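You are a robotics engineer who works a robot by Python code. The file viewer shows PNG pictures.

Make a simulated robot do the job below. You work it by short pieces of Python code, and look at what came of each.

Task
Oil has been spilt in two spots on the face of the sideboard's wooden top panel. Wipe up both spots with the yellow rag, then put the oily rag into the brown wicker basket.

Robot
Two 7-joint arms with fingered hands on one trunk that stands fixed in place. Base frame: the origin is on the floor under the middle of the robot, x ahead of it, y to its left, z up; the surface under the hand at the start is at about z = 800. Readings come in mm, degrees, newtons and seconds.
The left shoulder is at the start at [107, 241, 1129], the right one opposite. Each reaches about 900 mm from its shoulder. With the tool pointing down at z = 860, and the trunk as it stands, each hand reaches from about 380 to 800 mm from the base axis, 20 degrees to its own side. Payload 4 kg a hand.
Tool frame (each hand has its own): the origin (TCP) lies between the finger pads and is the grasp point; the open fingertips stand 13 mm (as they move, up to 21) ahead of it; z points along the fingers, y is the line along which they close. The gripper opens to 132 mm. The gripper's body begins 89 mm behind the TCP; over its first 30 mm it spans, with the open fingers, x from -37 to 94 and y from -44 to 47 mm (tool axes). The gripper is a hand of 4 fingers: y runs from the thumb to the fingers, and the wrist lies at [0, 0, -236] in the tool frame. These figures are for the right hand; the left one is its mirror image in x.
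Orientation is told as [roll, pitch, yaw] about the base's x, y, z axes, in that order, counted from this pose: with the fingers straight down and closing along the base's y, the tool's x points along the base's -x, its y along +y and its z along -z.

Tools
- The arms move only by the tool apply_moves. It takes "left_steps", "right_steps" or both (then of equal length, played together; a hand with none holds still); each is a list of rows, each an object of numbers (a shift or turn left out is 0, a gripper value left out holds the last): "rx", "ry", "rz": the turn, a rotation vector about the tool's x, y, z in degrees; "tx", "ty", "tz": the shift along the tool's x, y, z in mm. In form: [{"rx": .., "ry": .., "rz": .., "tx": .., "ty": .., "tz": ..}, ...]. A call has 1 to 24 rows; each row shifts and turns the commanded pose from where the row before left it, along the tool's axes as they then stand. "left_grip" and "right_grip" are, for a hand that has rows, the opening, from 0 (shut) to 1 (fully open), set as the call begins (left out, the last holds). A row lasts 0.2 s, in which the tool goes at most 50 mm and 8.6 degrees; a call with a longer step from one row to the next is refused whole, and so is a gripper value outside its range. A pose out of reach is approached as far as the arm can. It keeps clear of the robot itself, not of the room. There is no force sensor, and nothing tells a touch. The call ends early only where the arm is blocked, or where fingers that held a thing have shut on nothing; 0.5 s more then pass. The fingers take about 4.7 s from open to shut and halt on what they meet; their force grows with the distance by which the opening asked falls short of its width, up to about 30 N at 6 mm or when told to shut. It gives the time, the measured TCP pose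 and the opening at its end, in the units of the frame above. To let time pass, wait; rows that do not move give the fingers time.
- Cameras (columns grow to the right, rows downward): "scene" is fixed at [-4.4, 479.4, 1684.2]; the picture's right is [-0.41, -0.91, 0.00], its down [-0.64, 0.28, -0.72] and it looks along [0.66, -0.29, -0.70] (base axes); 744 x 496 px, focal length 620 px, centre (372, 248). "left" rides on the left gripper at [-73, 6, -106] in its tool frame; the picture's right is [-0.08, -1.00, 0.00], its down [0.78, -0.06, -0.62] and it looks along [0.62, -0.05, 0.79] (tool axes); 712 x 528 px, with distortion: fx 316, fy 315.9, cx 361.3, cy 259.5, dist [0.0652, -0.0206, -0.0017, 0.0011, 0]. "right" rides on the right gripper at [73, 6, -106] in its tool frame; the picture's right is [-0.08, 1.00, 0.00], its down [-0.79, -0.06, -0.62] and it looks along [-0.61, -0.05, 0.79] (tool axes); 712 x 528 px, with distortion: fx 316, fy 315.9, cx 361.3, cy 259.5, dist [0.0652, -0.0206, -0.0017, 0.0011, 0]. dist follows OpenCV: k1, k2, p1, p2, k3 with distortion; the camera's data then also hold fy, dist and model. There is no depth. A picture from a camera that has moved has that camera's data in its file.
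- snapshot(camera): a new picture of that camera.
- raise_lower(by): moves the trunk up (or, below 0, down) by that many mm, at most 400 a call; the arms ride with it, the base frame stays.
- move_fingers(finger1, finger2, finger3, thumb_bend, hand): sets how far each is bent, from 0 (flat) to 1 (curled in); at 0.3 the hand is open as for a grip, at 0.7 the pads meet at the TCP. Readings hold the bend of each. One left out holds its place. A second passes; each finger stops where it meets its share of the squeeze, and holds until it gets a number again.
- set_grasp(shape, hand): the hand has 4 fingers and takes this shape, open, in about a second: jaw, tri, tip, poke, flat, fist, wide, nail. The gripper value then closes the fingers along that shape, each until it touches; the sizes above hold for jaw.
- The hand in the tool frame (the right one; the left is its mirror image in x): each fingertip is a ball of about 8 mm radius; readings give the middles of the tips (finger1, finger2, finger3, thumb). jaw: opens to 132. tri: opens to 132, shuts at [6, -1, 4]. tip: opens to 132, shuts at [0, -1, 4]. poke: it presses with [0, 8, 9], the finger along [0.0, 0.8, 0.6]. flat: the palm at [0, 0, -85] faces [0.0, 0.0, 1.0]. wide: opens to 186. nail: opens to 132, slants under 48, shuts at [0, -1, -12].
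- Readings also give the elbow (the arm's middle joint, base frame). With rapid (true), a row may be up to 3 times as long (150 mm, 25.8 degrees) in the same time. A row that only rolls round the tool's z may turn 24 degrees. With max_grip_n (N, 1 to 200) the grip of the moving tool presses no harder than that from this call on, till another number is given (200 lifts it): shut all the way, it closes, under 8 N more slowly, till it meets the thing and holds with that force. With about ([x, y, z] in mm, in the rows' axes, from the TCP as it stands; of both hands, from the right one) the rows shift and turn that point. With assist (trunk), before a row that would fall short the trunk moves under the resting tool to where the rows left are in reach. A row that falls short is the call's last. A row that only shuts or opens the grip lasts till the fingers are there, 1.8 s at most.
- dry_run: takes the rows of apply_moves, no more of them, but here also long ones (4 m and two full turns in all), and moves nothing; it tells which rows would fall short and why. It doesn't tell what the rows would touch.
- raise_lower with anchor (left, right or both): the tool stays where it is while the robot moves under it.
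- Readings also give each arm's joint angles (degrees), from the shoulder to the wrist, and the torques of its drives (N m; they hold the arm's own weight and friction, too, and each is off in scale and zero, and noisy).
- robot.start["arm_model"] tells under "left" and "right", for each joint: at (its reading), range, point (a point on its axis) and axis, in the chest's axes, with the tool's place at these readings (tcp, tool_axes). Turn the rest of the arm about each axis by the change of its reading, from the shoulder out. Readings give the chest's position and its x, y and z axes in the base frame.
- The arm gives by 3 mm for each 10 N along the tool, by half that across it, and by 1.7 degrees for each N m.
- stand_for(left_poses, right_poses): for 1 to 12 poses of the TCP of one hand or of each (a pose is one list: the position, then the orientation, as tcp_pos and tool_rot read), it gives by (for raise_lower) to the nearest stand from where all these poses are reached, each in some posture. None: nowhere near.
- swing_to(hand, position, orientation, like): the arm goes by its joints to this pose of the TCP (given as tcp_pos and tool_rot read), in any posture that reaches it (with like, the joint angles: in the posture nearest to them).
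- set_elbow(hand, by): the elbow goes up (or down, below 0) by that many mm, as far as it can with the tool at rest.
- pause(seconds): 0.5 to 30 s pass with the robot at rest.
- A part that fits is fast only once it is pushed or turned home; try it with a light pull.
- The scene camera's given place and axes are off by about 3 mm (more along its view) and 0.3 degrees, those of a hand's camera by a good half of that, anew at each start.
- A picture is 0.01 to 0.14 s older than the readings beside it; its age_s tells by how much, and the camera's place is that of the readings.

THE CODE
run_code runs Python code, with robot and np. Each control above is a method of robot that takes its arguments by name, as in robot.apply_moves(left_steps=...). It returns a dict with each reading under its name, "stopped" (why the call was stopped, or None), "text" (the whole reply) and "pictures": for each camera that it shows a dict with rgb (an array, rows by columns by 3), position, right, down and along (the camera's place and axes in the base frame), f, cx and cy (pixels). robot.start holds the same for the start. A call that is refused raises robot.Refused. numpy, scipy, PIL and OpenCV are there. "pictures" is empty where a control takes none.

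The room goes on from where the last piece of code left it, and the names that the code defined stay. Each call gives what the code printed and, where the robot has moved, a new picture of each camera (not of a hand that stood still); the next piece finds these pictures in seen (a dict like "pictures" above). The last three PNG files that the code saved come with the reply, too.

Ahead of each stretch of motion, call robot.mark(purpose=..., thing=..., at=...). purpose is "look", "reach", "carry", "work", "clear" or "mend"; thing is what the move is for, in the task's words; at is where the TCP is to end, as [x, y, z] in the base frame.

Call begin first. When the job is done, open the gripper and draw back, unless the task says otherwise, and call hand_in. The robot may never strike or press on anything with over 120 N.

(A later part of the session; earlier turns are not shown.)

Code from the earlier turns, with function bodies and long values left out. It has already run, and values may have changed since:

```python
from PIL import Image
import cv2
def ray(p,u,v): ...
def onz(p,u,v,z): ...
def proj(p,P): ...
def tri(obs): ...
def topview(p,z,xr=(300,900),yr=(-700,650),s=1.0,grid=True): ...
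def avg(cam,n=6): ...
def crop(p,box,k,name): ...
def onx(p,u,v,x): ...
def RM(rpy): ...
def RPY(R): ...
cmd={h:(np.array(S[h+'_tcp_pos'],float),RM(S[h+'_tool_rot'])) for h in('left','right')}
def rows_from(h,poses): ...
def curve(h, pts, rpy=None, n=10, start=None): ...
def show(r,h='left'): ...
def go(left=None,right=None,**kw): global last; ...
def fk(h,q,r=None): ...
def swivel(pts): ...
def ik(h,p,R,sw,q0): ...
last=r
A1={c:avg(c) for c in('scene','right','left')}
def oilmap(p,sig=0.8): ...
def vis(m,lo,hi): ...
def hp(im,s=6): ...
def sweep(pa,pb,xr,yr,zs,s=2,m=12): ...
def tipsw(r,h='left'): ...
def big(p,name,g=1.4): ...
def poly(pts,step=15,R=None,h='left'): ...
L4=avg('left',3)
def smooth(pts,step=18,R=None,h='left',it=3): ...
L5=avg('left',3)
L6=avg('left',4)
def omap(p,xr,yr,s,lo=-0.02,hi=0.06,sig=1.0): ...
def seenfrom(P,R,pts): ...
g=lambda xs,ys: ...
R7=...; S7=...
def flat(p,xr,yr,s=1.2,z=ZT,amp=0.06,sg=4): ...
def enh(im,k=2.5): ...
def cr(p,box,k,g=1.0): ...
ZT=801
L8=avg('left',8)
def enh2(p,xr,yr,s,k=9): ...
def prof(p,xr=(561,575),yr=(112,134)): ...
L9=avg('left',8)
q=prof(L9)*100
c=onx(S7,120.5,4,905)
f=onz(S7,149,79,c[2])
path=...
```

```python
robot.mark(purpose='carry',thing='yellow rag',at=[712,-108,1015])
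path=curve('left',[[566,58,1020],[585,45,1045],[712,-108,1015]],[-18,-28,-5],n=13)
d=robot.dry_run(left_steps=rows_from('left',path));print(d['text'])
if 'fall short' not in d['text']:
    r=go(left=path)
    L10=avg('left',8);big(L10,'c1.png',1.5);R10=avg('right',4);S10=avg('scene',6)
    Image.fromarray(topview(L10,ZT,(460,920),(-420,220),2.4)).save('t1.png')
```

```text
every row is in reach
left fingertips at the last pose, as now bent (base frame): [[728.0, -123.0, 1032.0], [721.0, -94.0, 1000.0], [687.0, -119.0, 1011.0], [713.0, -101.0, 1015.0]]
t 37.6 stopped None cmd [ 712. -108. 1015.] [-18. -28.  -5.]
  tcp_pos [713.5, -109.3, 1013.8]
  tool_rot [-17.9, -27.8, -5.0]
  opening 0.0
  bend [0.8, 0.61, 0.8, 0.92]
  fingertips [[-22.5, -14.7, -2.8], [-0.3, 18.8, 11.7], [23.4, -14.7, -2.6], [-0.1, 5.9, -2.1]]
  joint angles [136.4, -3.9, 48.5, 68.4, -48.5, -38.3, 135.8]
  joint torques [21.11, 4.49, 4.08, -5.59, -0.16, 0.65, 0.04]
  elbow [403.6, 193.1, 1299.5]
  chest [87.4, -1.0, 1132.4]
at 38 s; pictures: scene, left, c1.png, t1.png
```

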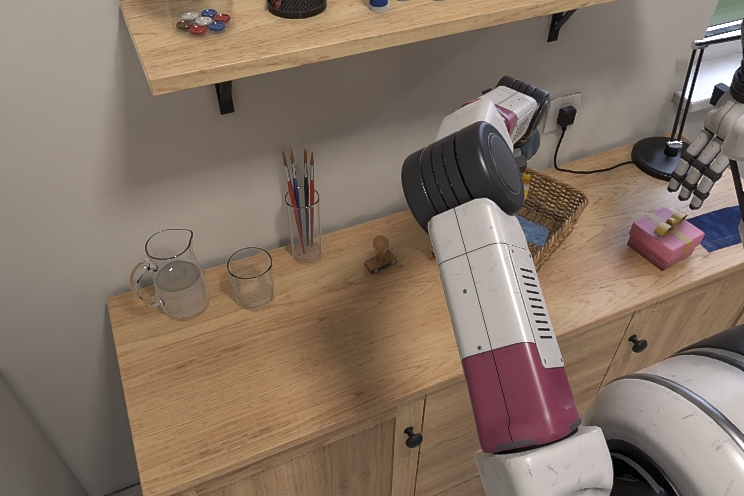

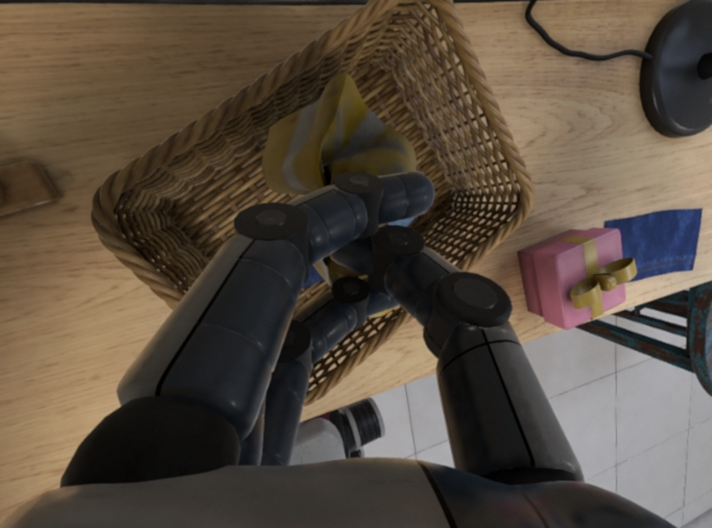

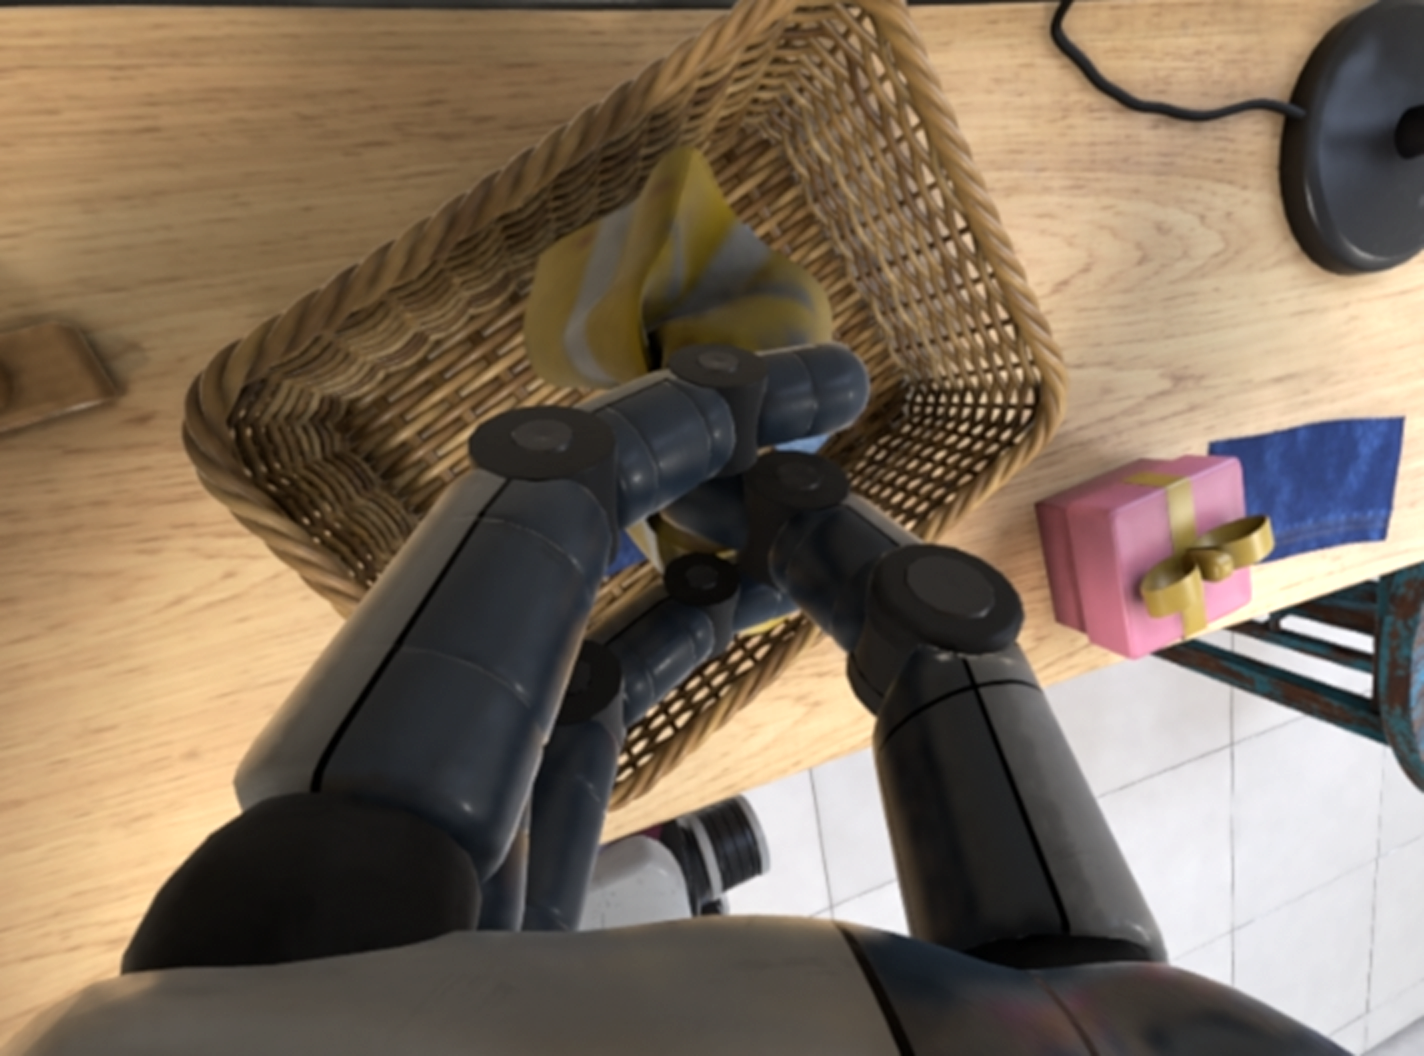

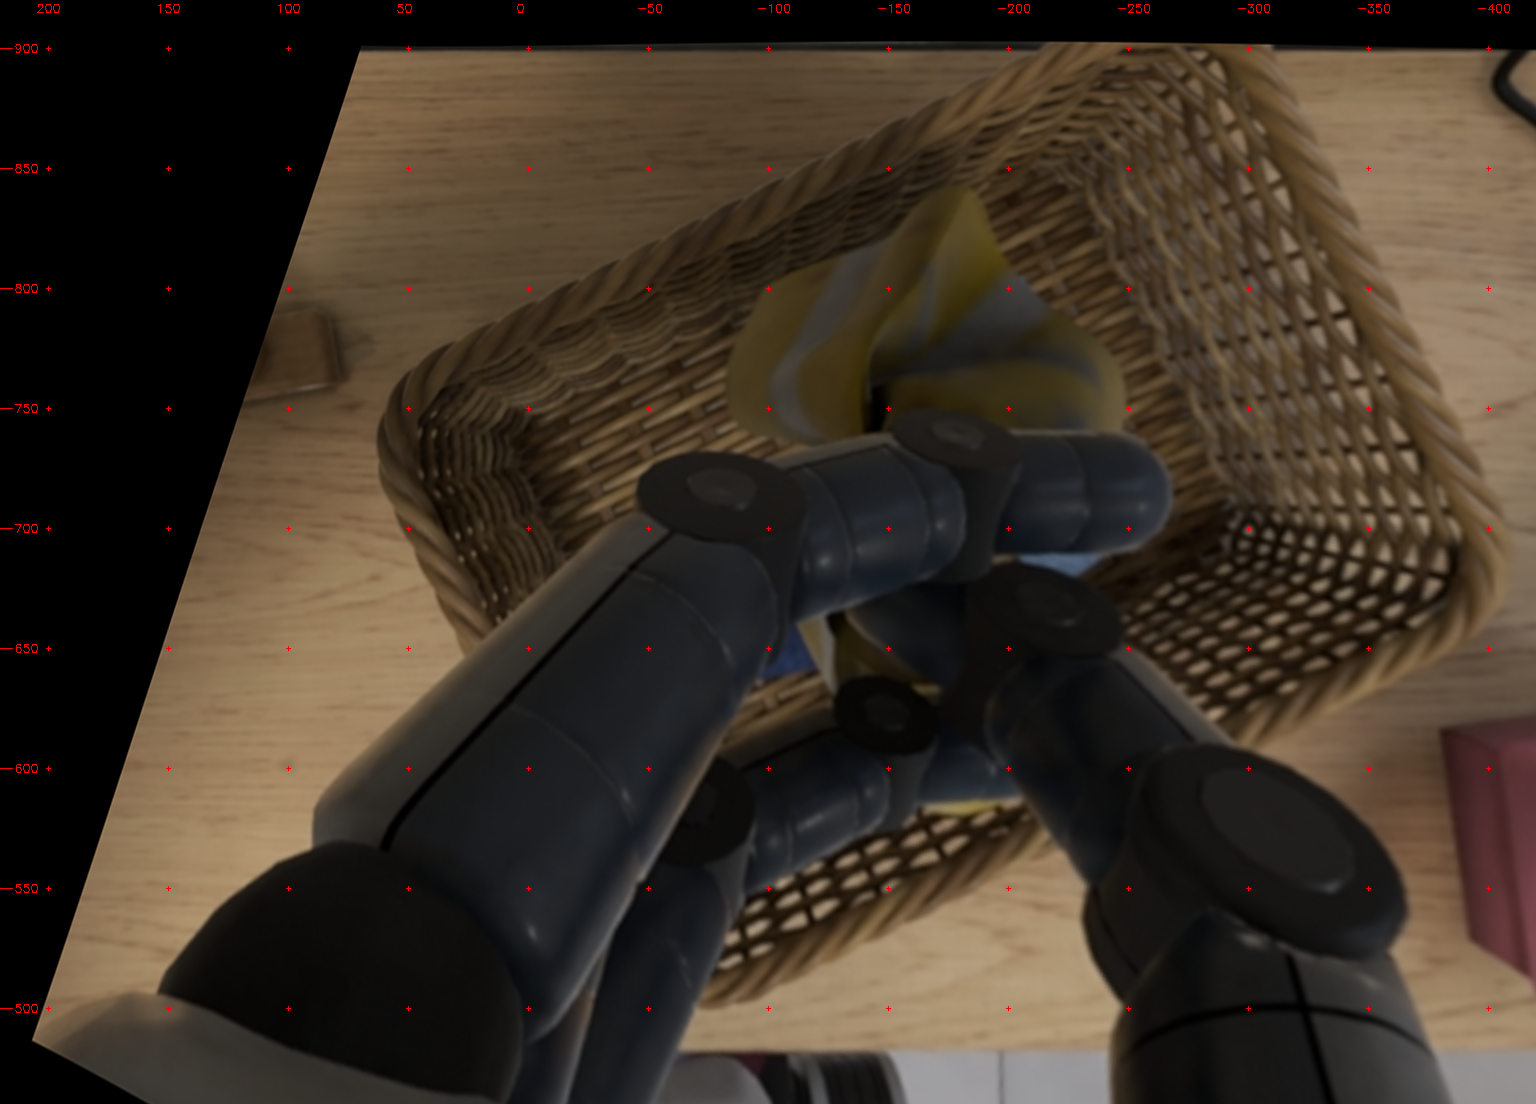

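```python
R0p=A1['right']
print('lid near-left',tri([(R7,352,161),(R0p,58,114),(S7,672,251),(L10,565,328)]))
print('lid far-left',tri([(R7,368,232),(R0p,118,200),(S7,634,223),(L10,553,254)]))
print('lid far-right',tri([(R7,302,238),(R0p,51,212),(S7,664,207),(L10,620,229)]))
print('lid near-right',tri([(R7,277,174),(S7,705,234),(L10,625,302)]))
print('lid low far-left',tri([(R0p,134,188),(S7,629,234),(L10,534,252)]))
print('base near-left',tri([(R7,359,146),(R0p,93,105),(S7,663,271),(L10,528,311)]))
print('base far-left',tri([(R0p,143,177),(S7,627,244),(L10,517.5,251)]))
print('bow',tri([(R7,320,210),(R0p,39,176),(S7,672,222),(L10,607,281)]))
def plane(p,a,b):
    o,d1=ray(p,*a);_,d2=ray(p,*b);n=np.cross(d1,d2);return o,n/np.linalg.norm(n)
o,n=plane(S7,(700,43),(744,34))
for uv in((107,467),(0,517)):
    c,d=ray(R7,*uv);print('upper rod',c+d*((o-c)@n)/(d@n))
for uv in((92,423),(0,415),(0,495)):
    c,d=ray(R7,*uv);print('shade ray',[c+d*t for t in(250,350,450)])
crop(S10,(624,0,744,140),7,'c1.png');crop(R10,(0,340,200,528),5,'c2.png')
```

```text
lid near-left (array([ 527.8, -388.1,  859.8]), [2.1, 2.1, 4.0, 0.5])
lid far-left (array([ 622.7, -378.1,  858.8]), [0.6, 3.9, 2.9, 1.9])
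lid far-right (array([ 633.9, -468.5,  861.3]), [2.8, 1.7, 5.5, 1.7])
lid near-right (array([ 539.4, -479.5,  862.9]), [3.0, 2.9, 1.5])
lid low far-left (array([ 621.2, -374.2,  832.7]), [2.8, 3.4, 0.9])
base near-left (array([ 530. , -390.8,  803.4]), [1.7, 1.3, 3.1, 0.9])
base far-left (array([ 618.2, -375.8,  805.9]), [2.8, 3.0, 0.5])
bow (array([ 581.4, -431. ,  876.7]), [1.5, 2.6, 3.8, 0.5])
upper rod [ 814.4 -676.4 1103.5]
upper rod [ 707.4 -645.3 1174.9]
shade ray [array([ 564.4, -483.7, 1144.3]), array([ 632.1, -553.6, 1121.2]), array([ 699.8, -623.5, 1098.1])]
shade ray [array([ 539.1, -508. , 1155.3]), array([ 596.7, -587.6, 1136.6]), array([ 654.3, -667.2, 1117.9])]
shade ray [array([ 560.2, -495.6, 1180.6]), array([ 626.2, -570.3, 1172.1]), array([ 692.2, -644.9, 1163.5])]
at 38 s; pictures: c1.png, c2.png
```

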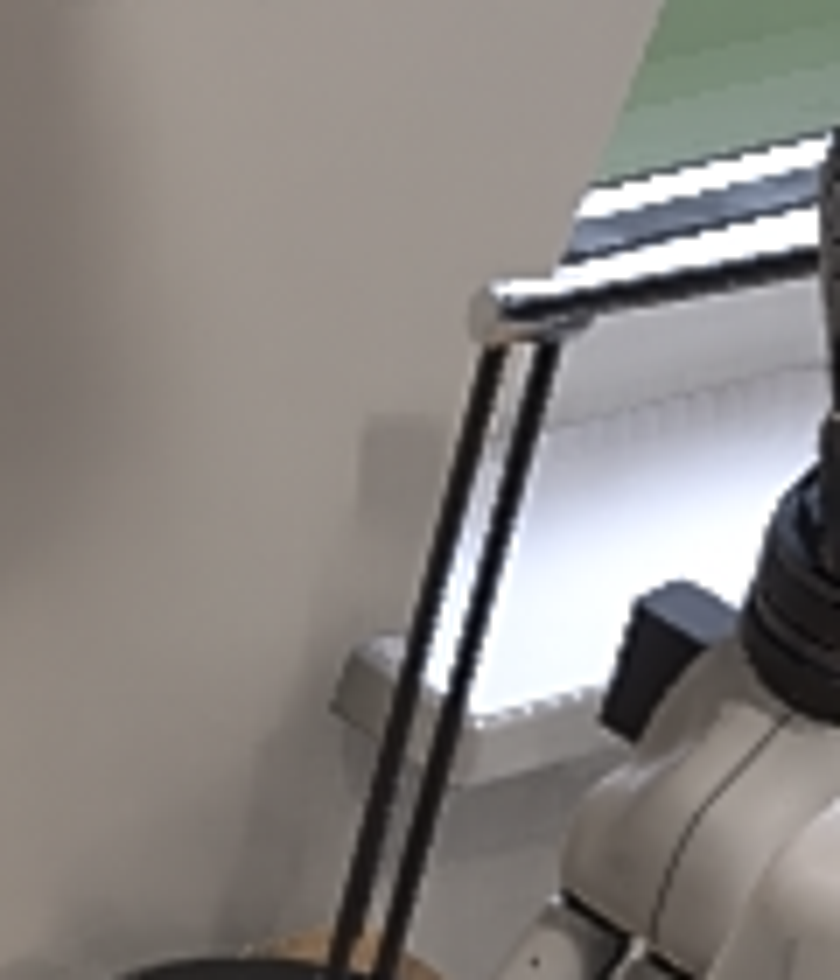

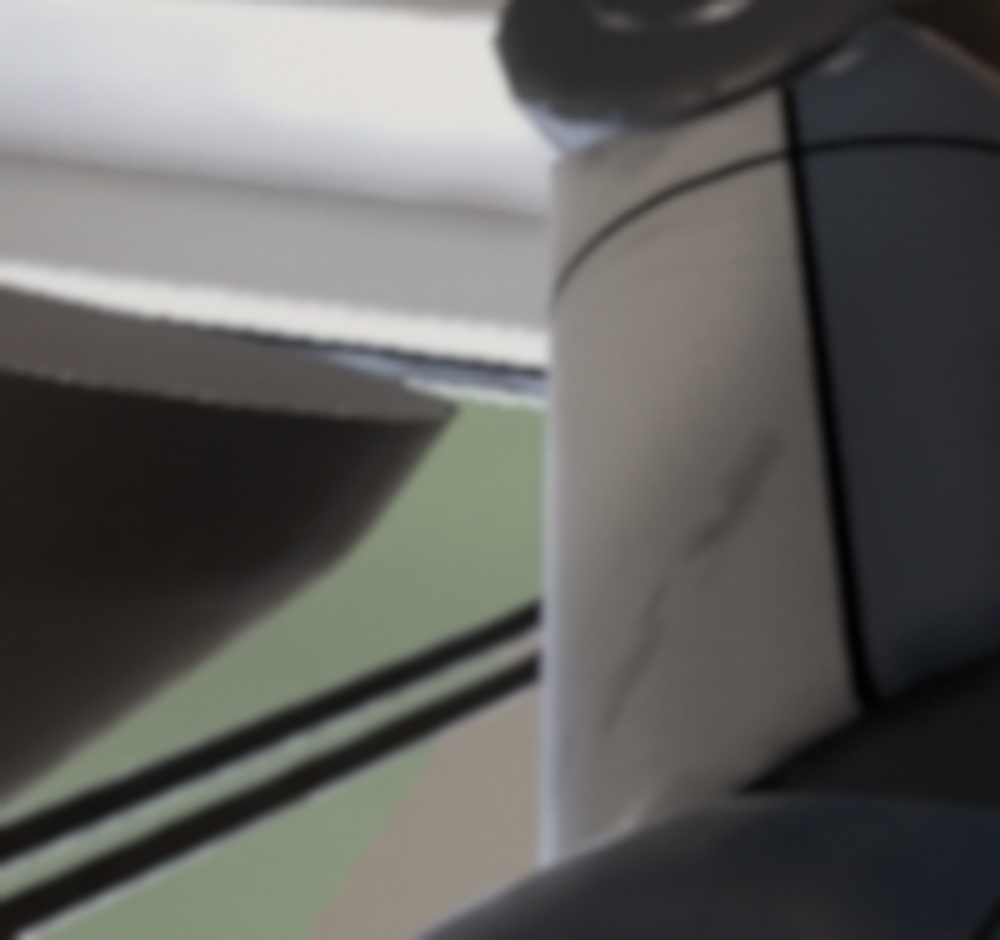

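```python
def avgf(cam,n):
    return np.mean([robot.snapshot(camera=cam)['pictures'][cam]['rgb'].astype('f4') for i in range(n)],0)
F=avgf('left',16)
def gam(a,box,k):
    x0,y0,x1,y1=box;b=cv2.resize(a[y0:y1,x0:x1],None,fx=k,fy=k,interpolation=cv2.INTER_CUBIC);return np.clip((np.clip(b,0,255)/130)**0.7*255,0,255).astype('u1')
Image.fromarray(np.hstack([gam(F,(160,140,280,270),7),gam(F,(340,50,460,180),7)])).save('c1.png')
m=oilmap(L10);Image.fromarray(vis(m,-0.03,0.12)).resize((1424,1056),Image.BICUBIC).save('o1.png')
m=oilmap(S10);Image.fromarray(vis(m,-0.03,0.08)).resize((1488,992),Image.BICUBIC).save('o2.png')
```

```text
at 38 s; pictures: c1.png, o1.png, o2.png
```

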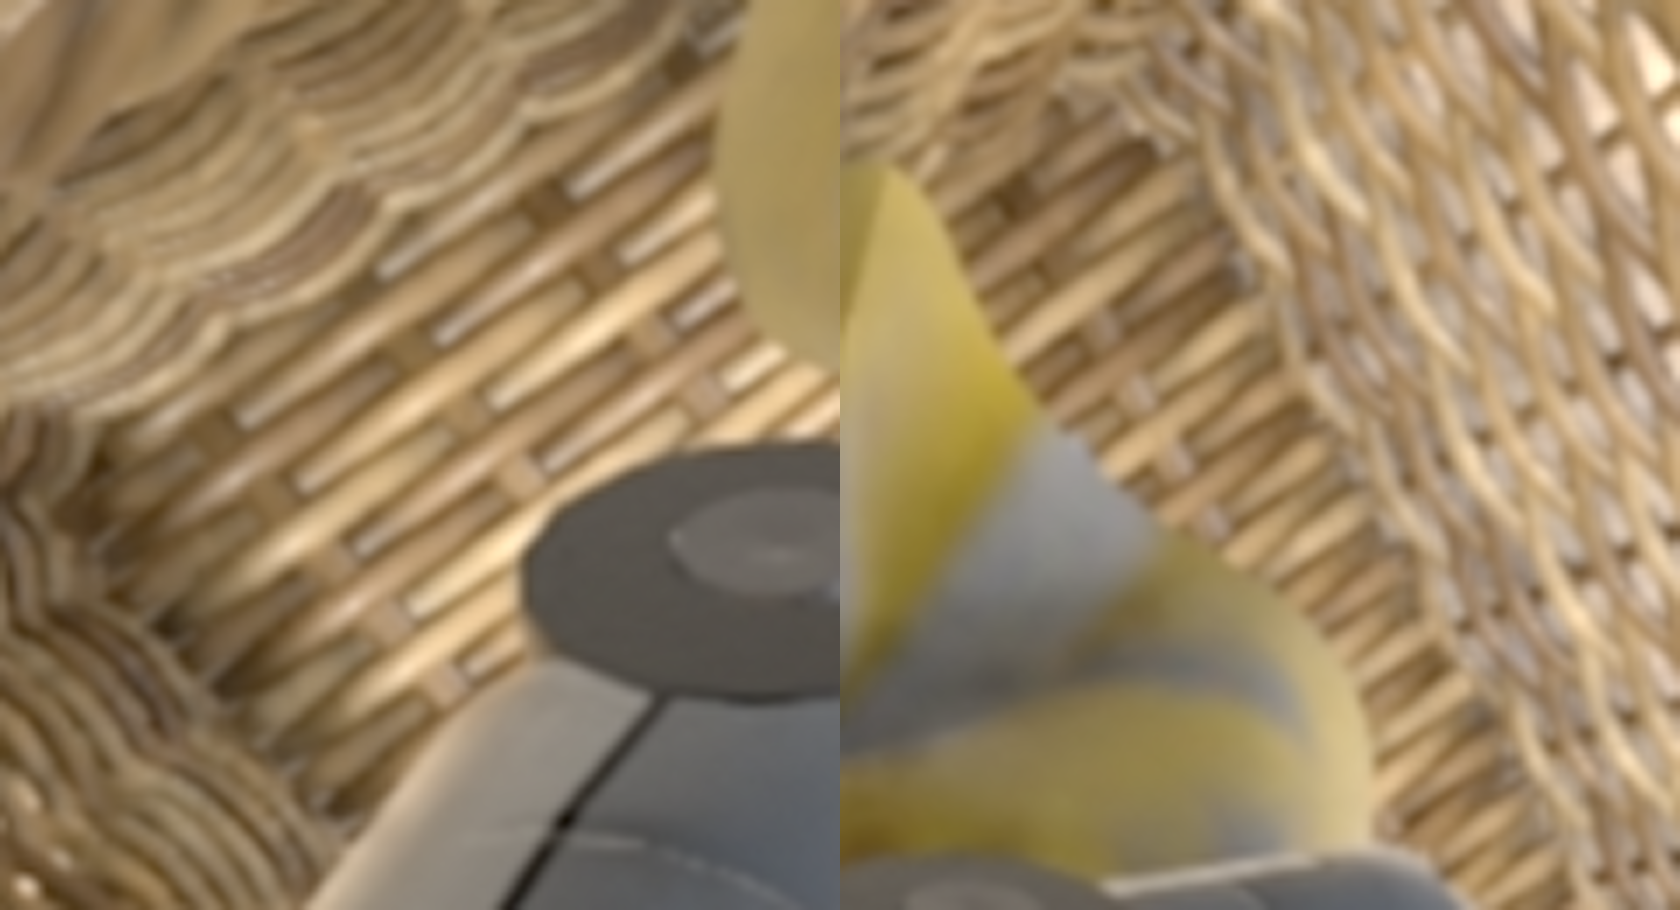

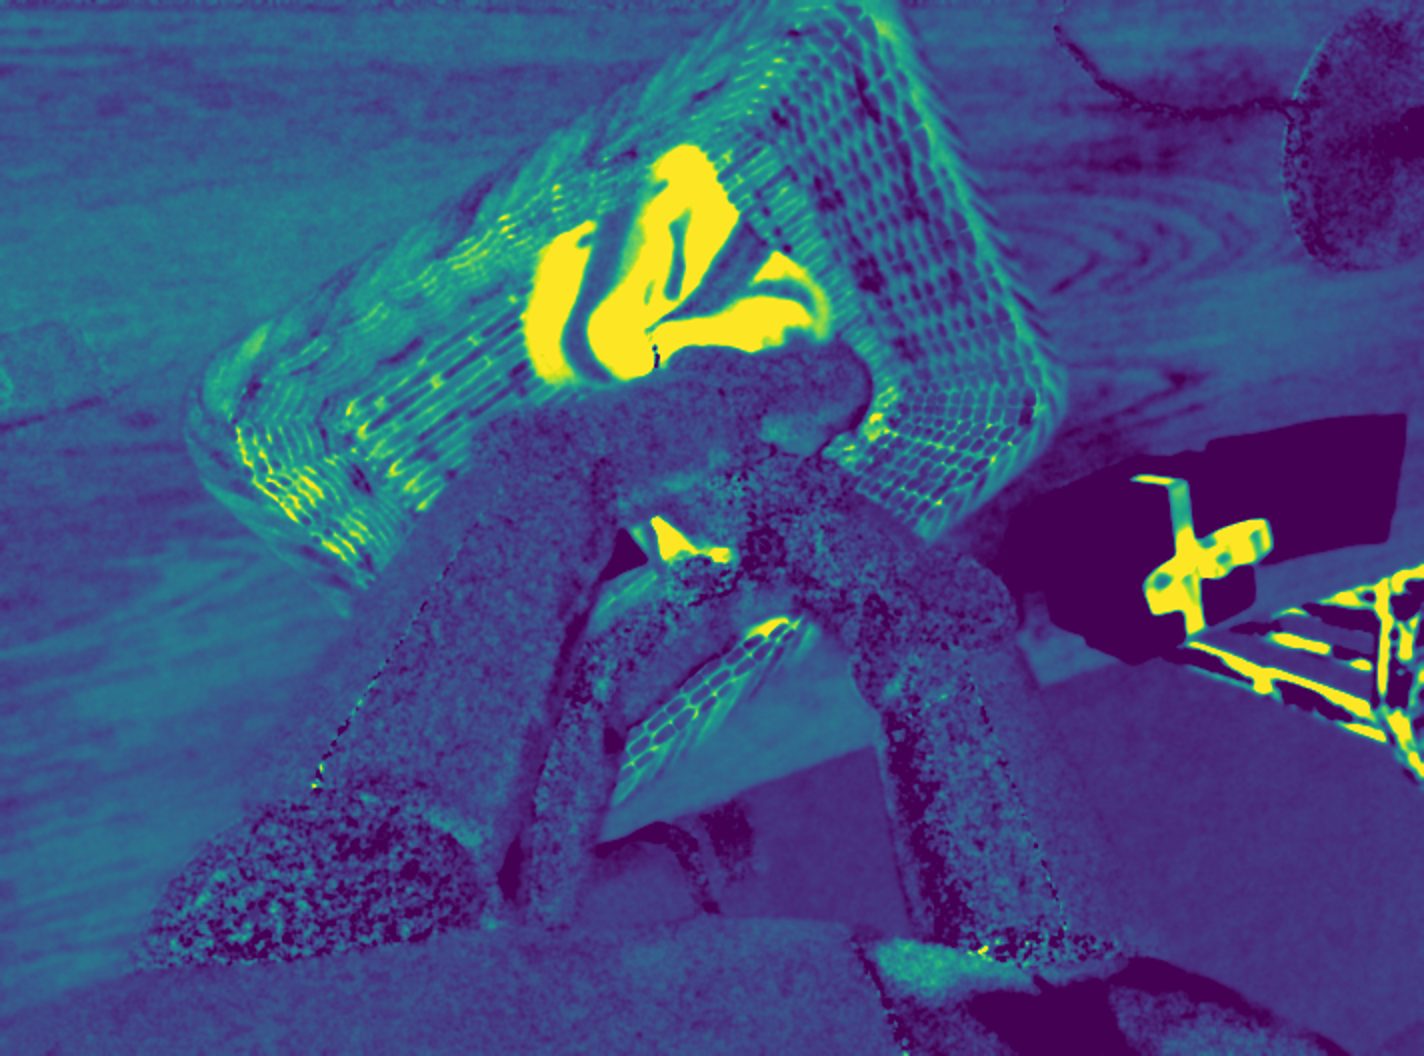

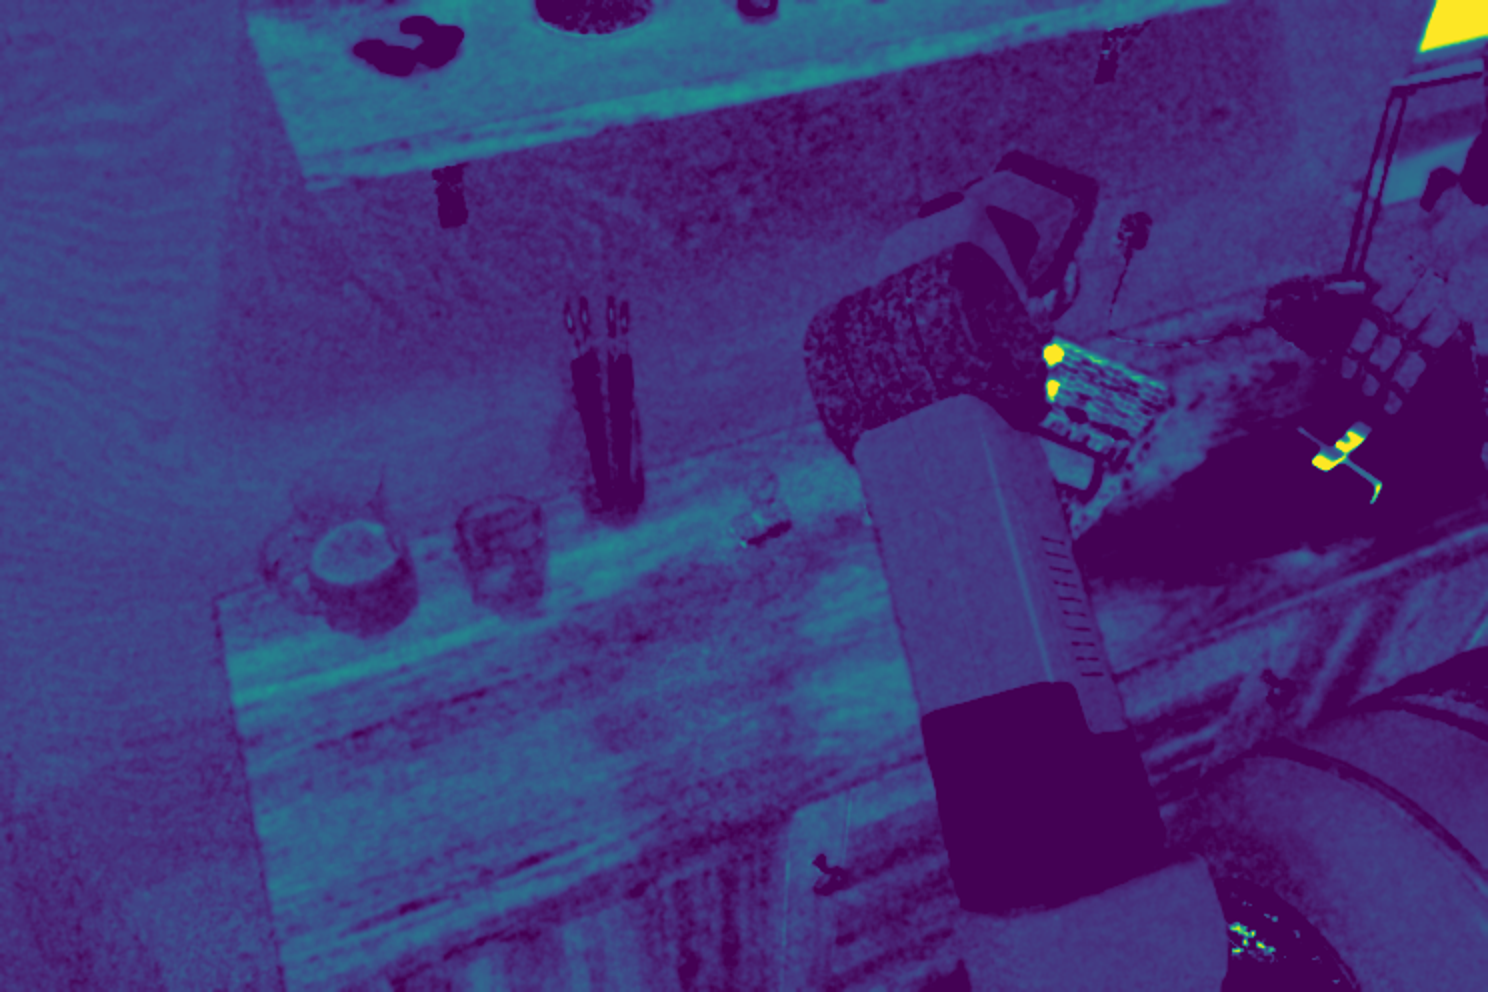

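```python
n=18
pr=curve('right',[[540,-250,1040],[618,-144,1030],[618,-144,990],[618,-144,925]],[0,0,116],n=16)
pr+=[(np.array([618,-144,z],float),RM([0,0,116])) for z in(903,884,874)]
# ease only at the start: re-time the first part
pl=curve('left',[[705,115,1015]],[-8,-28,-5],n=9);pl+=[pl[-1]]*(len(pr)-len(pl))
rr=rows_from('right',pr);print(max(np.linalg.norm([a['rx'],a['ry'],a['rz']]) for a in rr),[round(np.linalg.norm([a['tx'],a['ty'],a['tz']])) for a in rr])
d=robot.dry_run(left_steps=rows_from('left',pl+[pl[-1]]),right_steps=rows_from('right',pr+[([463,-144,874],RM([0,0,116]))]));print(d['text'])
# predicted view of the basket's footprint
def camat(p0,r0,h,P,R):
    c=dict(p0);T=R@RM(r0[h+'_tool_rot']).T;c['position']=P+T@(p0['position']-np.array(r0[h+'_tcp_pos']))
    for k in('right','down','along'):c[k]=T@p0[k]
    return c
foot=np.array([[592,-72,801],[748,10,801],[865,-220,801],[708,-298,801]],float)
c=camat(L10,last,'left',*pl[-1]);im=L10['rgb'].copy()
cv2.polylines(im,[proj(c,foot).astype('i4')],True,(255,0,0),2);cv2.polylines(im,[proj(c,foot+[-155,0,90]).astype('i4')],True,(0,255,0),1);Image.fromarray(im).save('c1.png')
```

```text
8.074463599524648 [9, 18, 23, 23, 23, 23, 23, 23, 23, 23, 22, 22, 22, 22, 18, 9, 22, 19, 10]
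every row is in reach
left fingertips at the last pose, as now bent (base frame): [[722.0, 99.0, 1030.0], [713.0, 131.0, 1003.0], [681.0, 102.0, 1008.0], [705.0, 122.0, 1016.0]]
right fingertips at the last pose, as now bent (base frame): [[407.0, -196.0, 869.0], [397.0, -175.0, 869.0], [387.0, -154.0, 869.0], [531.0, -110.0, 870.0]]
at 38 s; pictures: scene, c1.png
```

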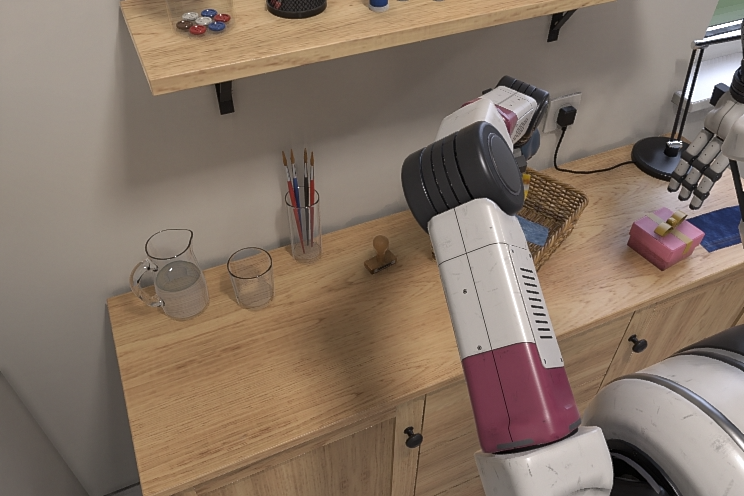

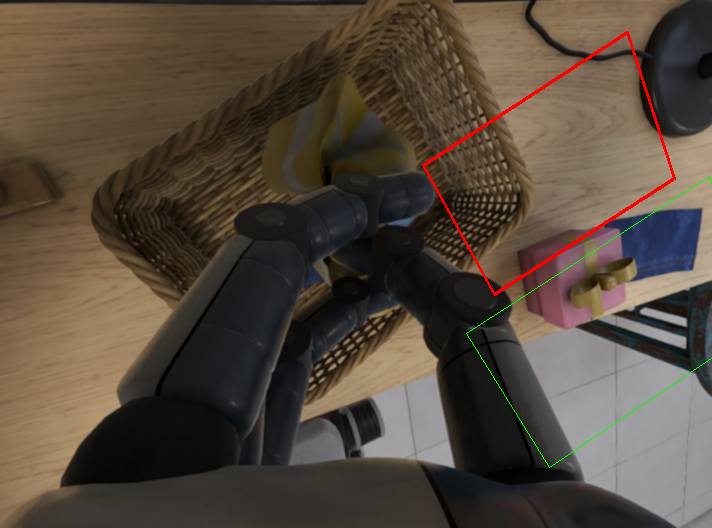

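```python
pr=curve('right',[[540,-250,1040],[618,-144,1030],[618,-144,990],[618,-144,874]],[0,0,116],n=16)
pl=curve('left',[[705,115,1015]],[-8,-28,-5],n=9);pl+=[pl[-1]]*(len(pr)-len(pl))
print(np.array([p for p,_ in pr[-6:]]))
d=robot.dry_run(left_steps=rows_from('left',pl),right_steps=rows_from('right',pr));print(d['text'])
if 'fall short' not in d['text']:
    robot.mark(purpose='look',thing='second oil spot (under the wicker basket?)',at=[618,-144,874])
    r=go(left=pl,right=pr,right_grip=0.42)
```

```text
[[ 610.1 -154.6  980.2]
 [ 615.1 -148.   956. ]
 [ 617.2 -145.1  930.5]
 [ 617.9 -144.1  904.9]
 [ 618.  -144.   884.3]
 [ 618.  -144.   874. ]]
every row is in reach
left fingertips at the last pose, as now bent (base frame): [[722.0, 99.0, 1030.0], [713.0, 131.0, 1003.0], [681.0, 102.0, 1008.0], [705.0, 122.0, 1016.0]]
right fingertips at the last pose, as now bent (base frame): [[562.0, -196.0, 869.0], [552.0, -175.0, 869.0], [542.0, -155.0, 869.0], [686.0, -110.0, 870.0]]
t 41.9 stopped None cmd [ 705.  115. 1015.] [ -8. -28.  -5.]
  tcp_pos [705.8, 115.1, 1014.7]
  tool_rot [-8.0, -28.1, -5.1]
  opening 0.0
  bend [0.8, 0.61, 0.8, 0.92]
  fingertips [[-22.5, -14.7, -2.8], [-0.3, 18.8, 11.7], [23.4, -14.7, -2.6], [0.5, 6.1, -2.0]]
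  joint angles [148.1, 17.1, 35.4, 90.8, -55.1, -35.2, 131.6]
  joint torques [18.43, 0.04, 5.03, -5.8, -0.13, 0.45, -0.05]
  elbow [360.7, 324.4, 1345.3]
  chest [87.3, -1.1, 1132.5]
t 41.9 stopped None cmd [ 618. -144.  874.] [  0.   0. 116.]
  tcp_pos [618.3, -142.7, 873.0]
  tool_rot [0.2, 0.2, 115.9]
  opening 55.5
  bend [0.53, 0.53, 0.53, 0.53]
  fingertips [[23.9, 35.8, 5.0], [-0.4, 35.8, 5.0], [-23.2, 36.3, 4.9], [-0.4, -37.4, 2.9]]
  joint angles [117.2, 27.4, 65.5, 87.0, 104.1, 73.5, 28.9]
  joint torques [18.22, -0.58, 6.91, -0.67, 0.09, -0.03, 0.15]
  elbow [418.2, -375.6, 1194.1]
  chest [87.3, -1.1, 1132.5]
at 42 s; pictures: scene, right, left
```

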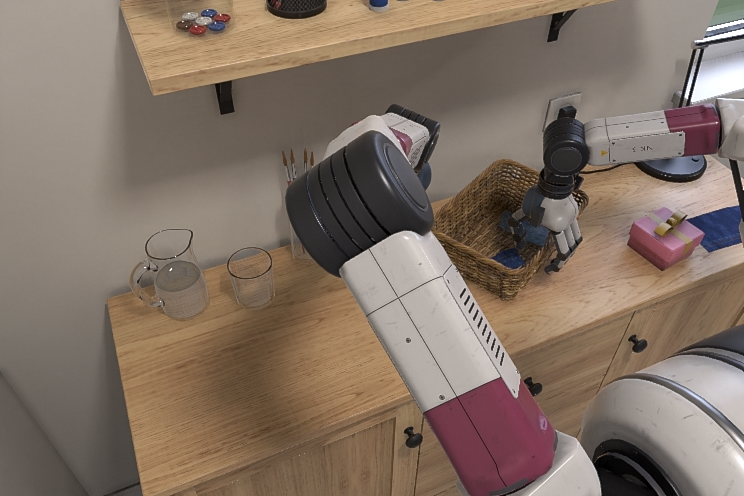

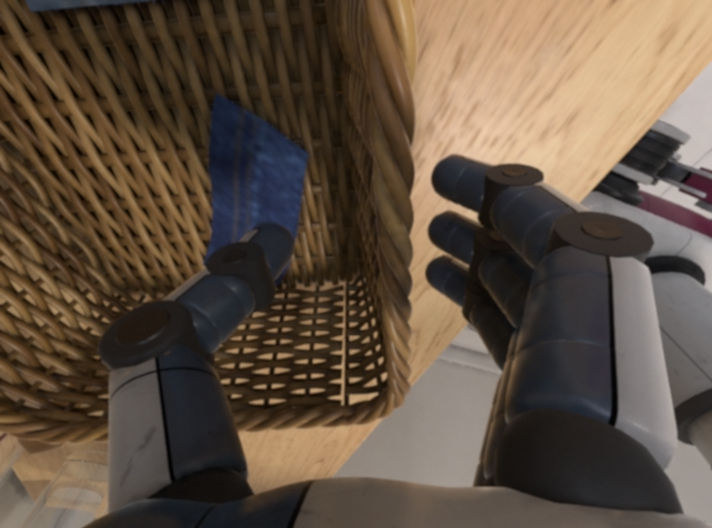

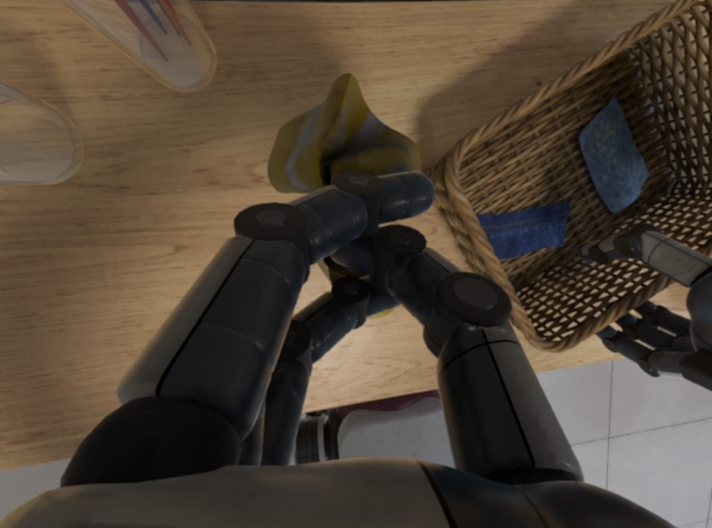

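```python
L11=seen['left'];S11=seen['scene']
ty=cmd['right'][1][:,1];G=cmd['right'][0]+6*ty
pr=curve('right',[G],None,n=4);pr+=[pr[-1]]*5
r=go(right=pr,right_grip=0,max_grip_n=10)
big(avg('right',1),'c1.png',1.2)
```

```text
t 47.7 stopped None cmd [ 612.6 -146.6  874. ] [  0.   0. 116.]
  tcp_pos [612.2, -146.5, 874.6]
  tool_rot [0.2, 0.1, 115.8]
  opening 4.3
  bend [0.66, 0.66, 0.66, 0.7]
  fingertips [[23.4, 14.1, 4.6], [0.5, 15.0, 4.7], [-23.2, 15.3, 5.0], [-0.2, -6.2, 3.2]]
  joint angles [117.6, 28.3, 65.3, 88.6, 103.9, 73.4, 29.6]
  joint torques [18.48, -0.62, 7.34, -0.39, 0.15, 0.01, 0.14]
  elbow [417.1, -379.9, 1194.2]
  chest [87.5, -1.0, 1132.4]
at 48 s; pictures: scene, right, c1.png
```

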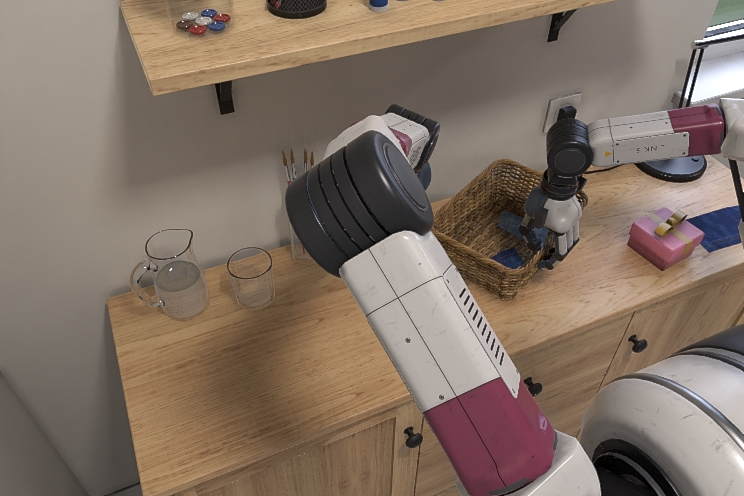

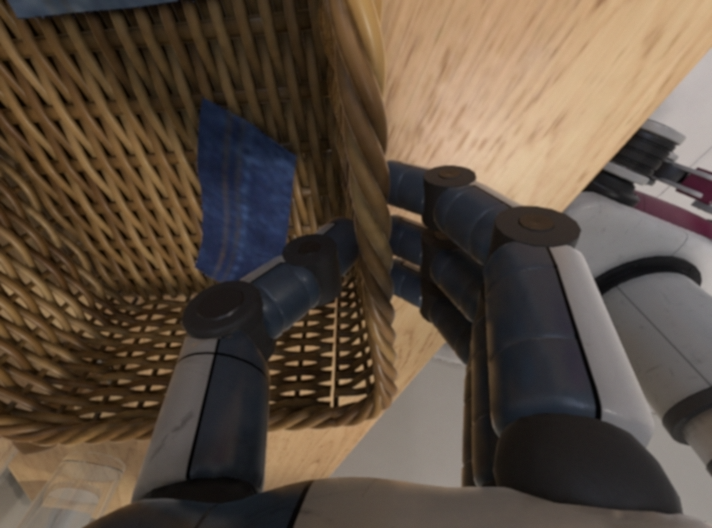

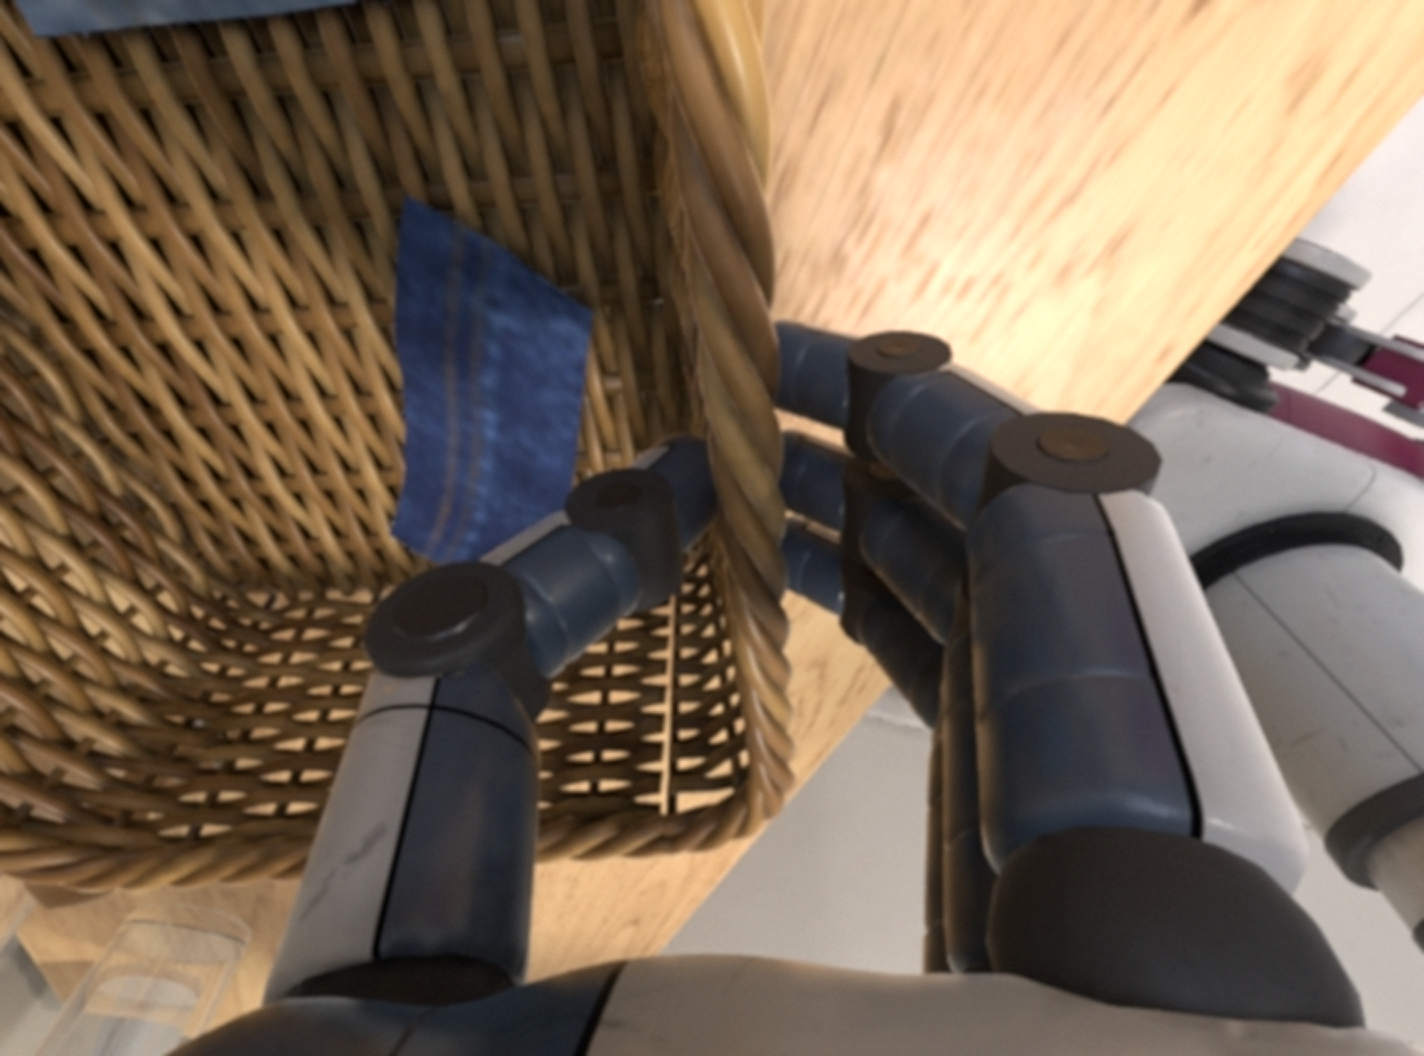

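```python
robot.mark(purpose='look',thing='second oil spot (under the wicker basket?)',at=[float(G[0]-150),float(G[1]),875])
La=avg('left',1)
r=go(right=[(G+[-8,0,0.5],cmd['right'][1])])
Lb=avg('left',1)
a=hp(topview(La,808,(690,800),(-220,-80),2,False));b=hp(topview(Lb,808,(675,815),(-235,-65),2,False))
_,mx,_,l=cv2.minMaxLoc(cv2.matchTemplate(b,a,cv2.TM_CCOEFF_NORMED));dx=15-l[1]/2;print('basket moved',dx,15-l[0]/2,mx)
if dx<-3 and not r['stopped']:
    r=go(right=curve('right',[G+[-150,0,1]],None,n=9))
    L12=avg('left',6);big(L12,'c1.png',1.5)
    Image.fromarray(np.hstack([topview(L12,ZT,(560,910),(-340,60),2),omap(L12,(560,910),(-340,60),2,-0.03,0.1)])).save('t1.png')
```

```text
t 48.5 stopped None cmd [ 604.6 -146.6  874.5] [  0.   0. 116.]
  tcp_pos [605.0, -145.1, 875.2]
  tool_rot [0.2, 0.1, 115.8]
  opening 4.2
  bend [0.66, 0.66, 0.66, 0.7]
  fingertips [[23.4, 14.1, 4.6], [0.5, 15.0, 4.7], [-23.2, 15.3, 5.0], [-0.2, -6.2, 3.2]]
  joint angles [118.0, 29.0, 65.1, 90.8, 103.5, 73.0, 31.1]
  joint torques [18.27, -1.81, 7.78, -1.14, 0.16, 0.01, 0.05]
  elbow [412.8, -381.7, 1198.1]
  chest [87.4, -1.0, 1132.5]
basket moved -8.5 0.5 0.954264223575592
t 51.0 stopped None cmd [ 462.6 -146.6  875. ] [  0.   0. 116.]
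  tcp_pos [464.3, -145.1, 873.7]
  tool_rot [0.1, 0.1, 115.8]
  opening 4.1
  bend [0.66, 0.66, 0.66, 0.7]
  fingertips [[23.4, 14.1, 4.6], [0.1, 14.3, 7.1], [-23.2, 15.3, 5.0], [-0.2, -6.2, 3.2]]
  joint angles [123.5, 38.5, 63.1, 122.9, 96.6, 70.1, 53.6]
  joint torques [14.27, -2.36, 7.04, -0.51, 0.09, 0.15, 0.08]
  elbow [384.2, -433.3, 1217.5]
  chest [87.1, -1.0, 1132.9]
at 51 s; pictures: scene, right, c1.png, t1.png
```

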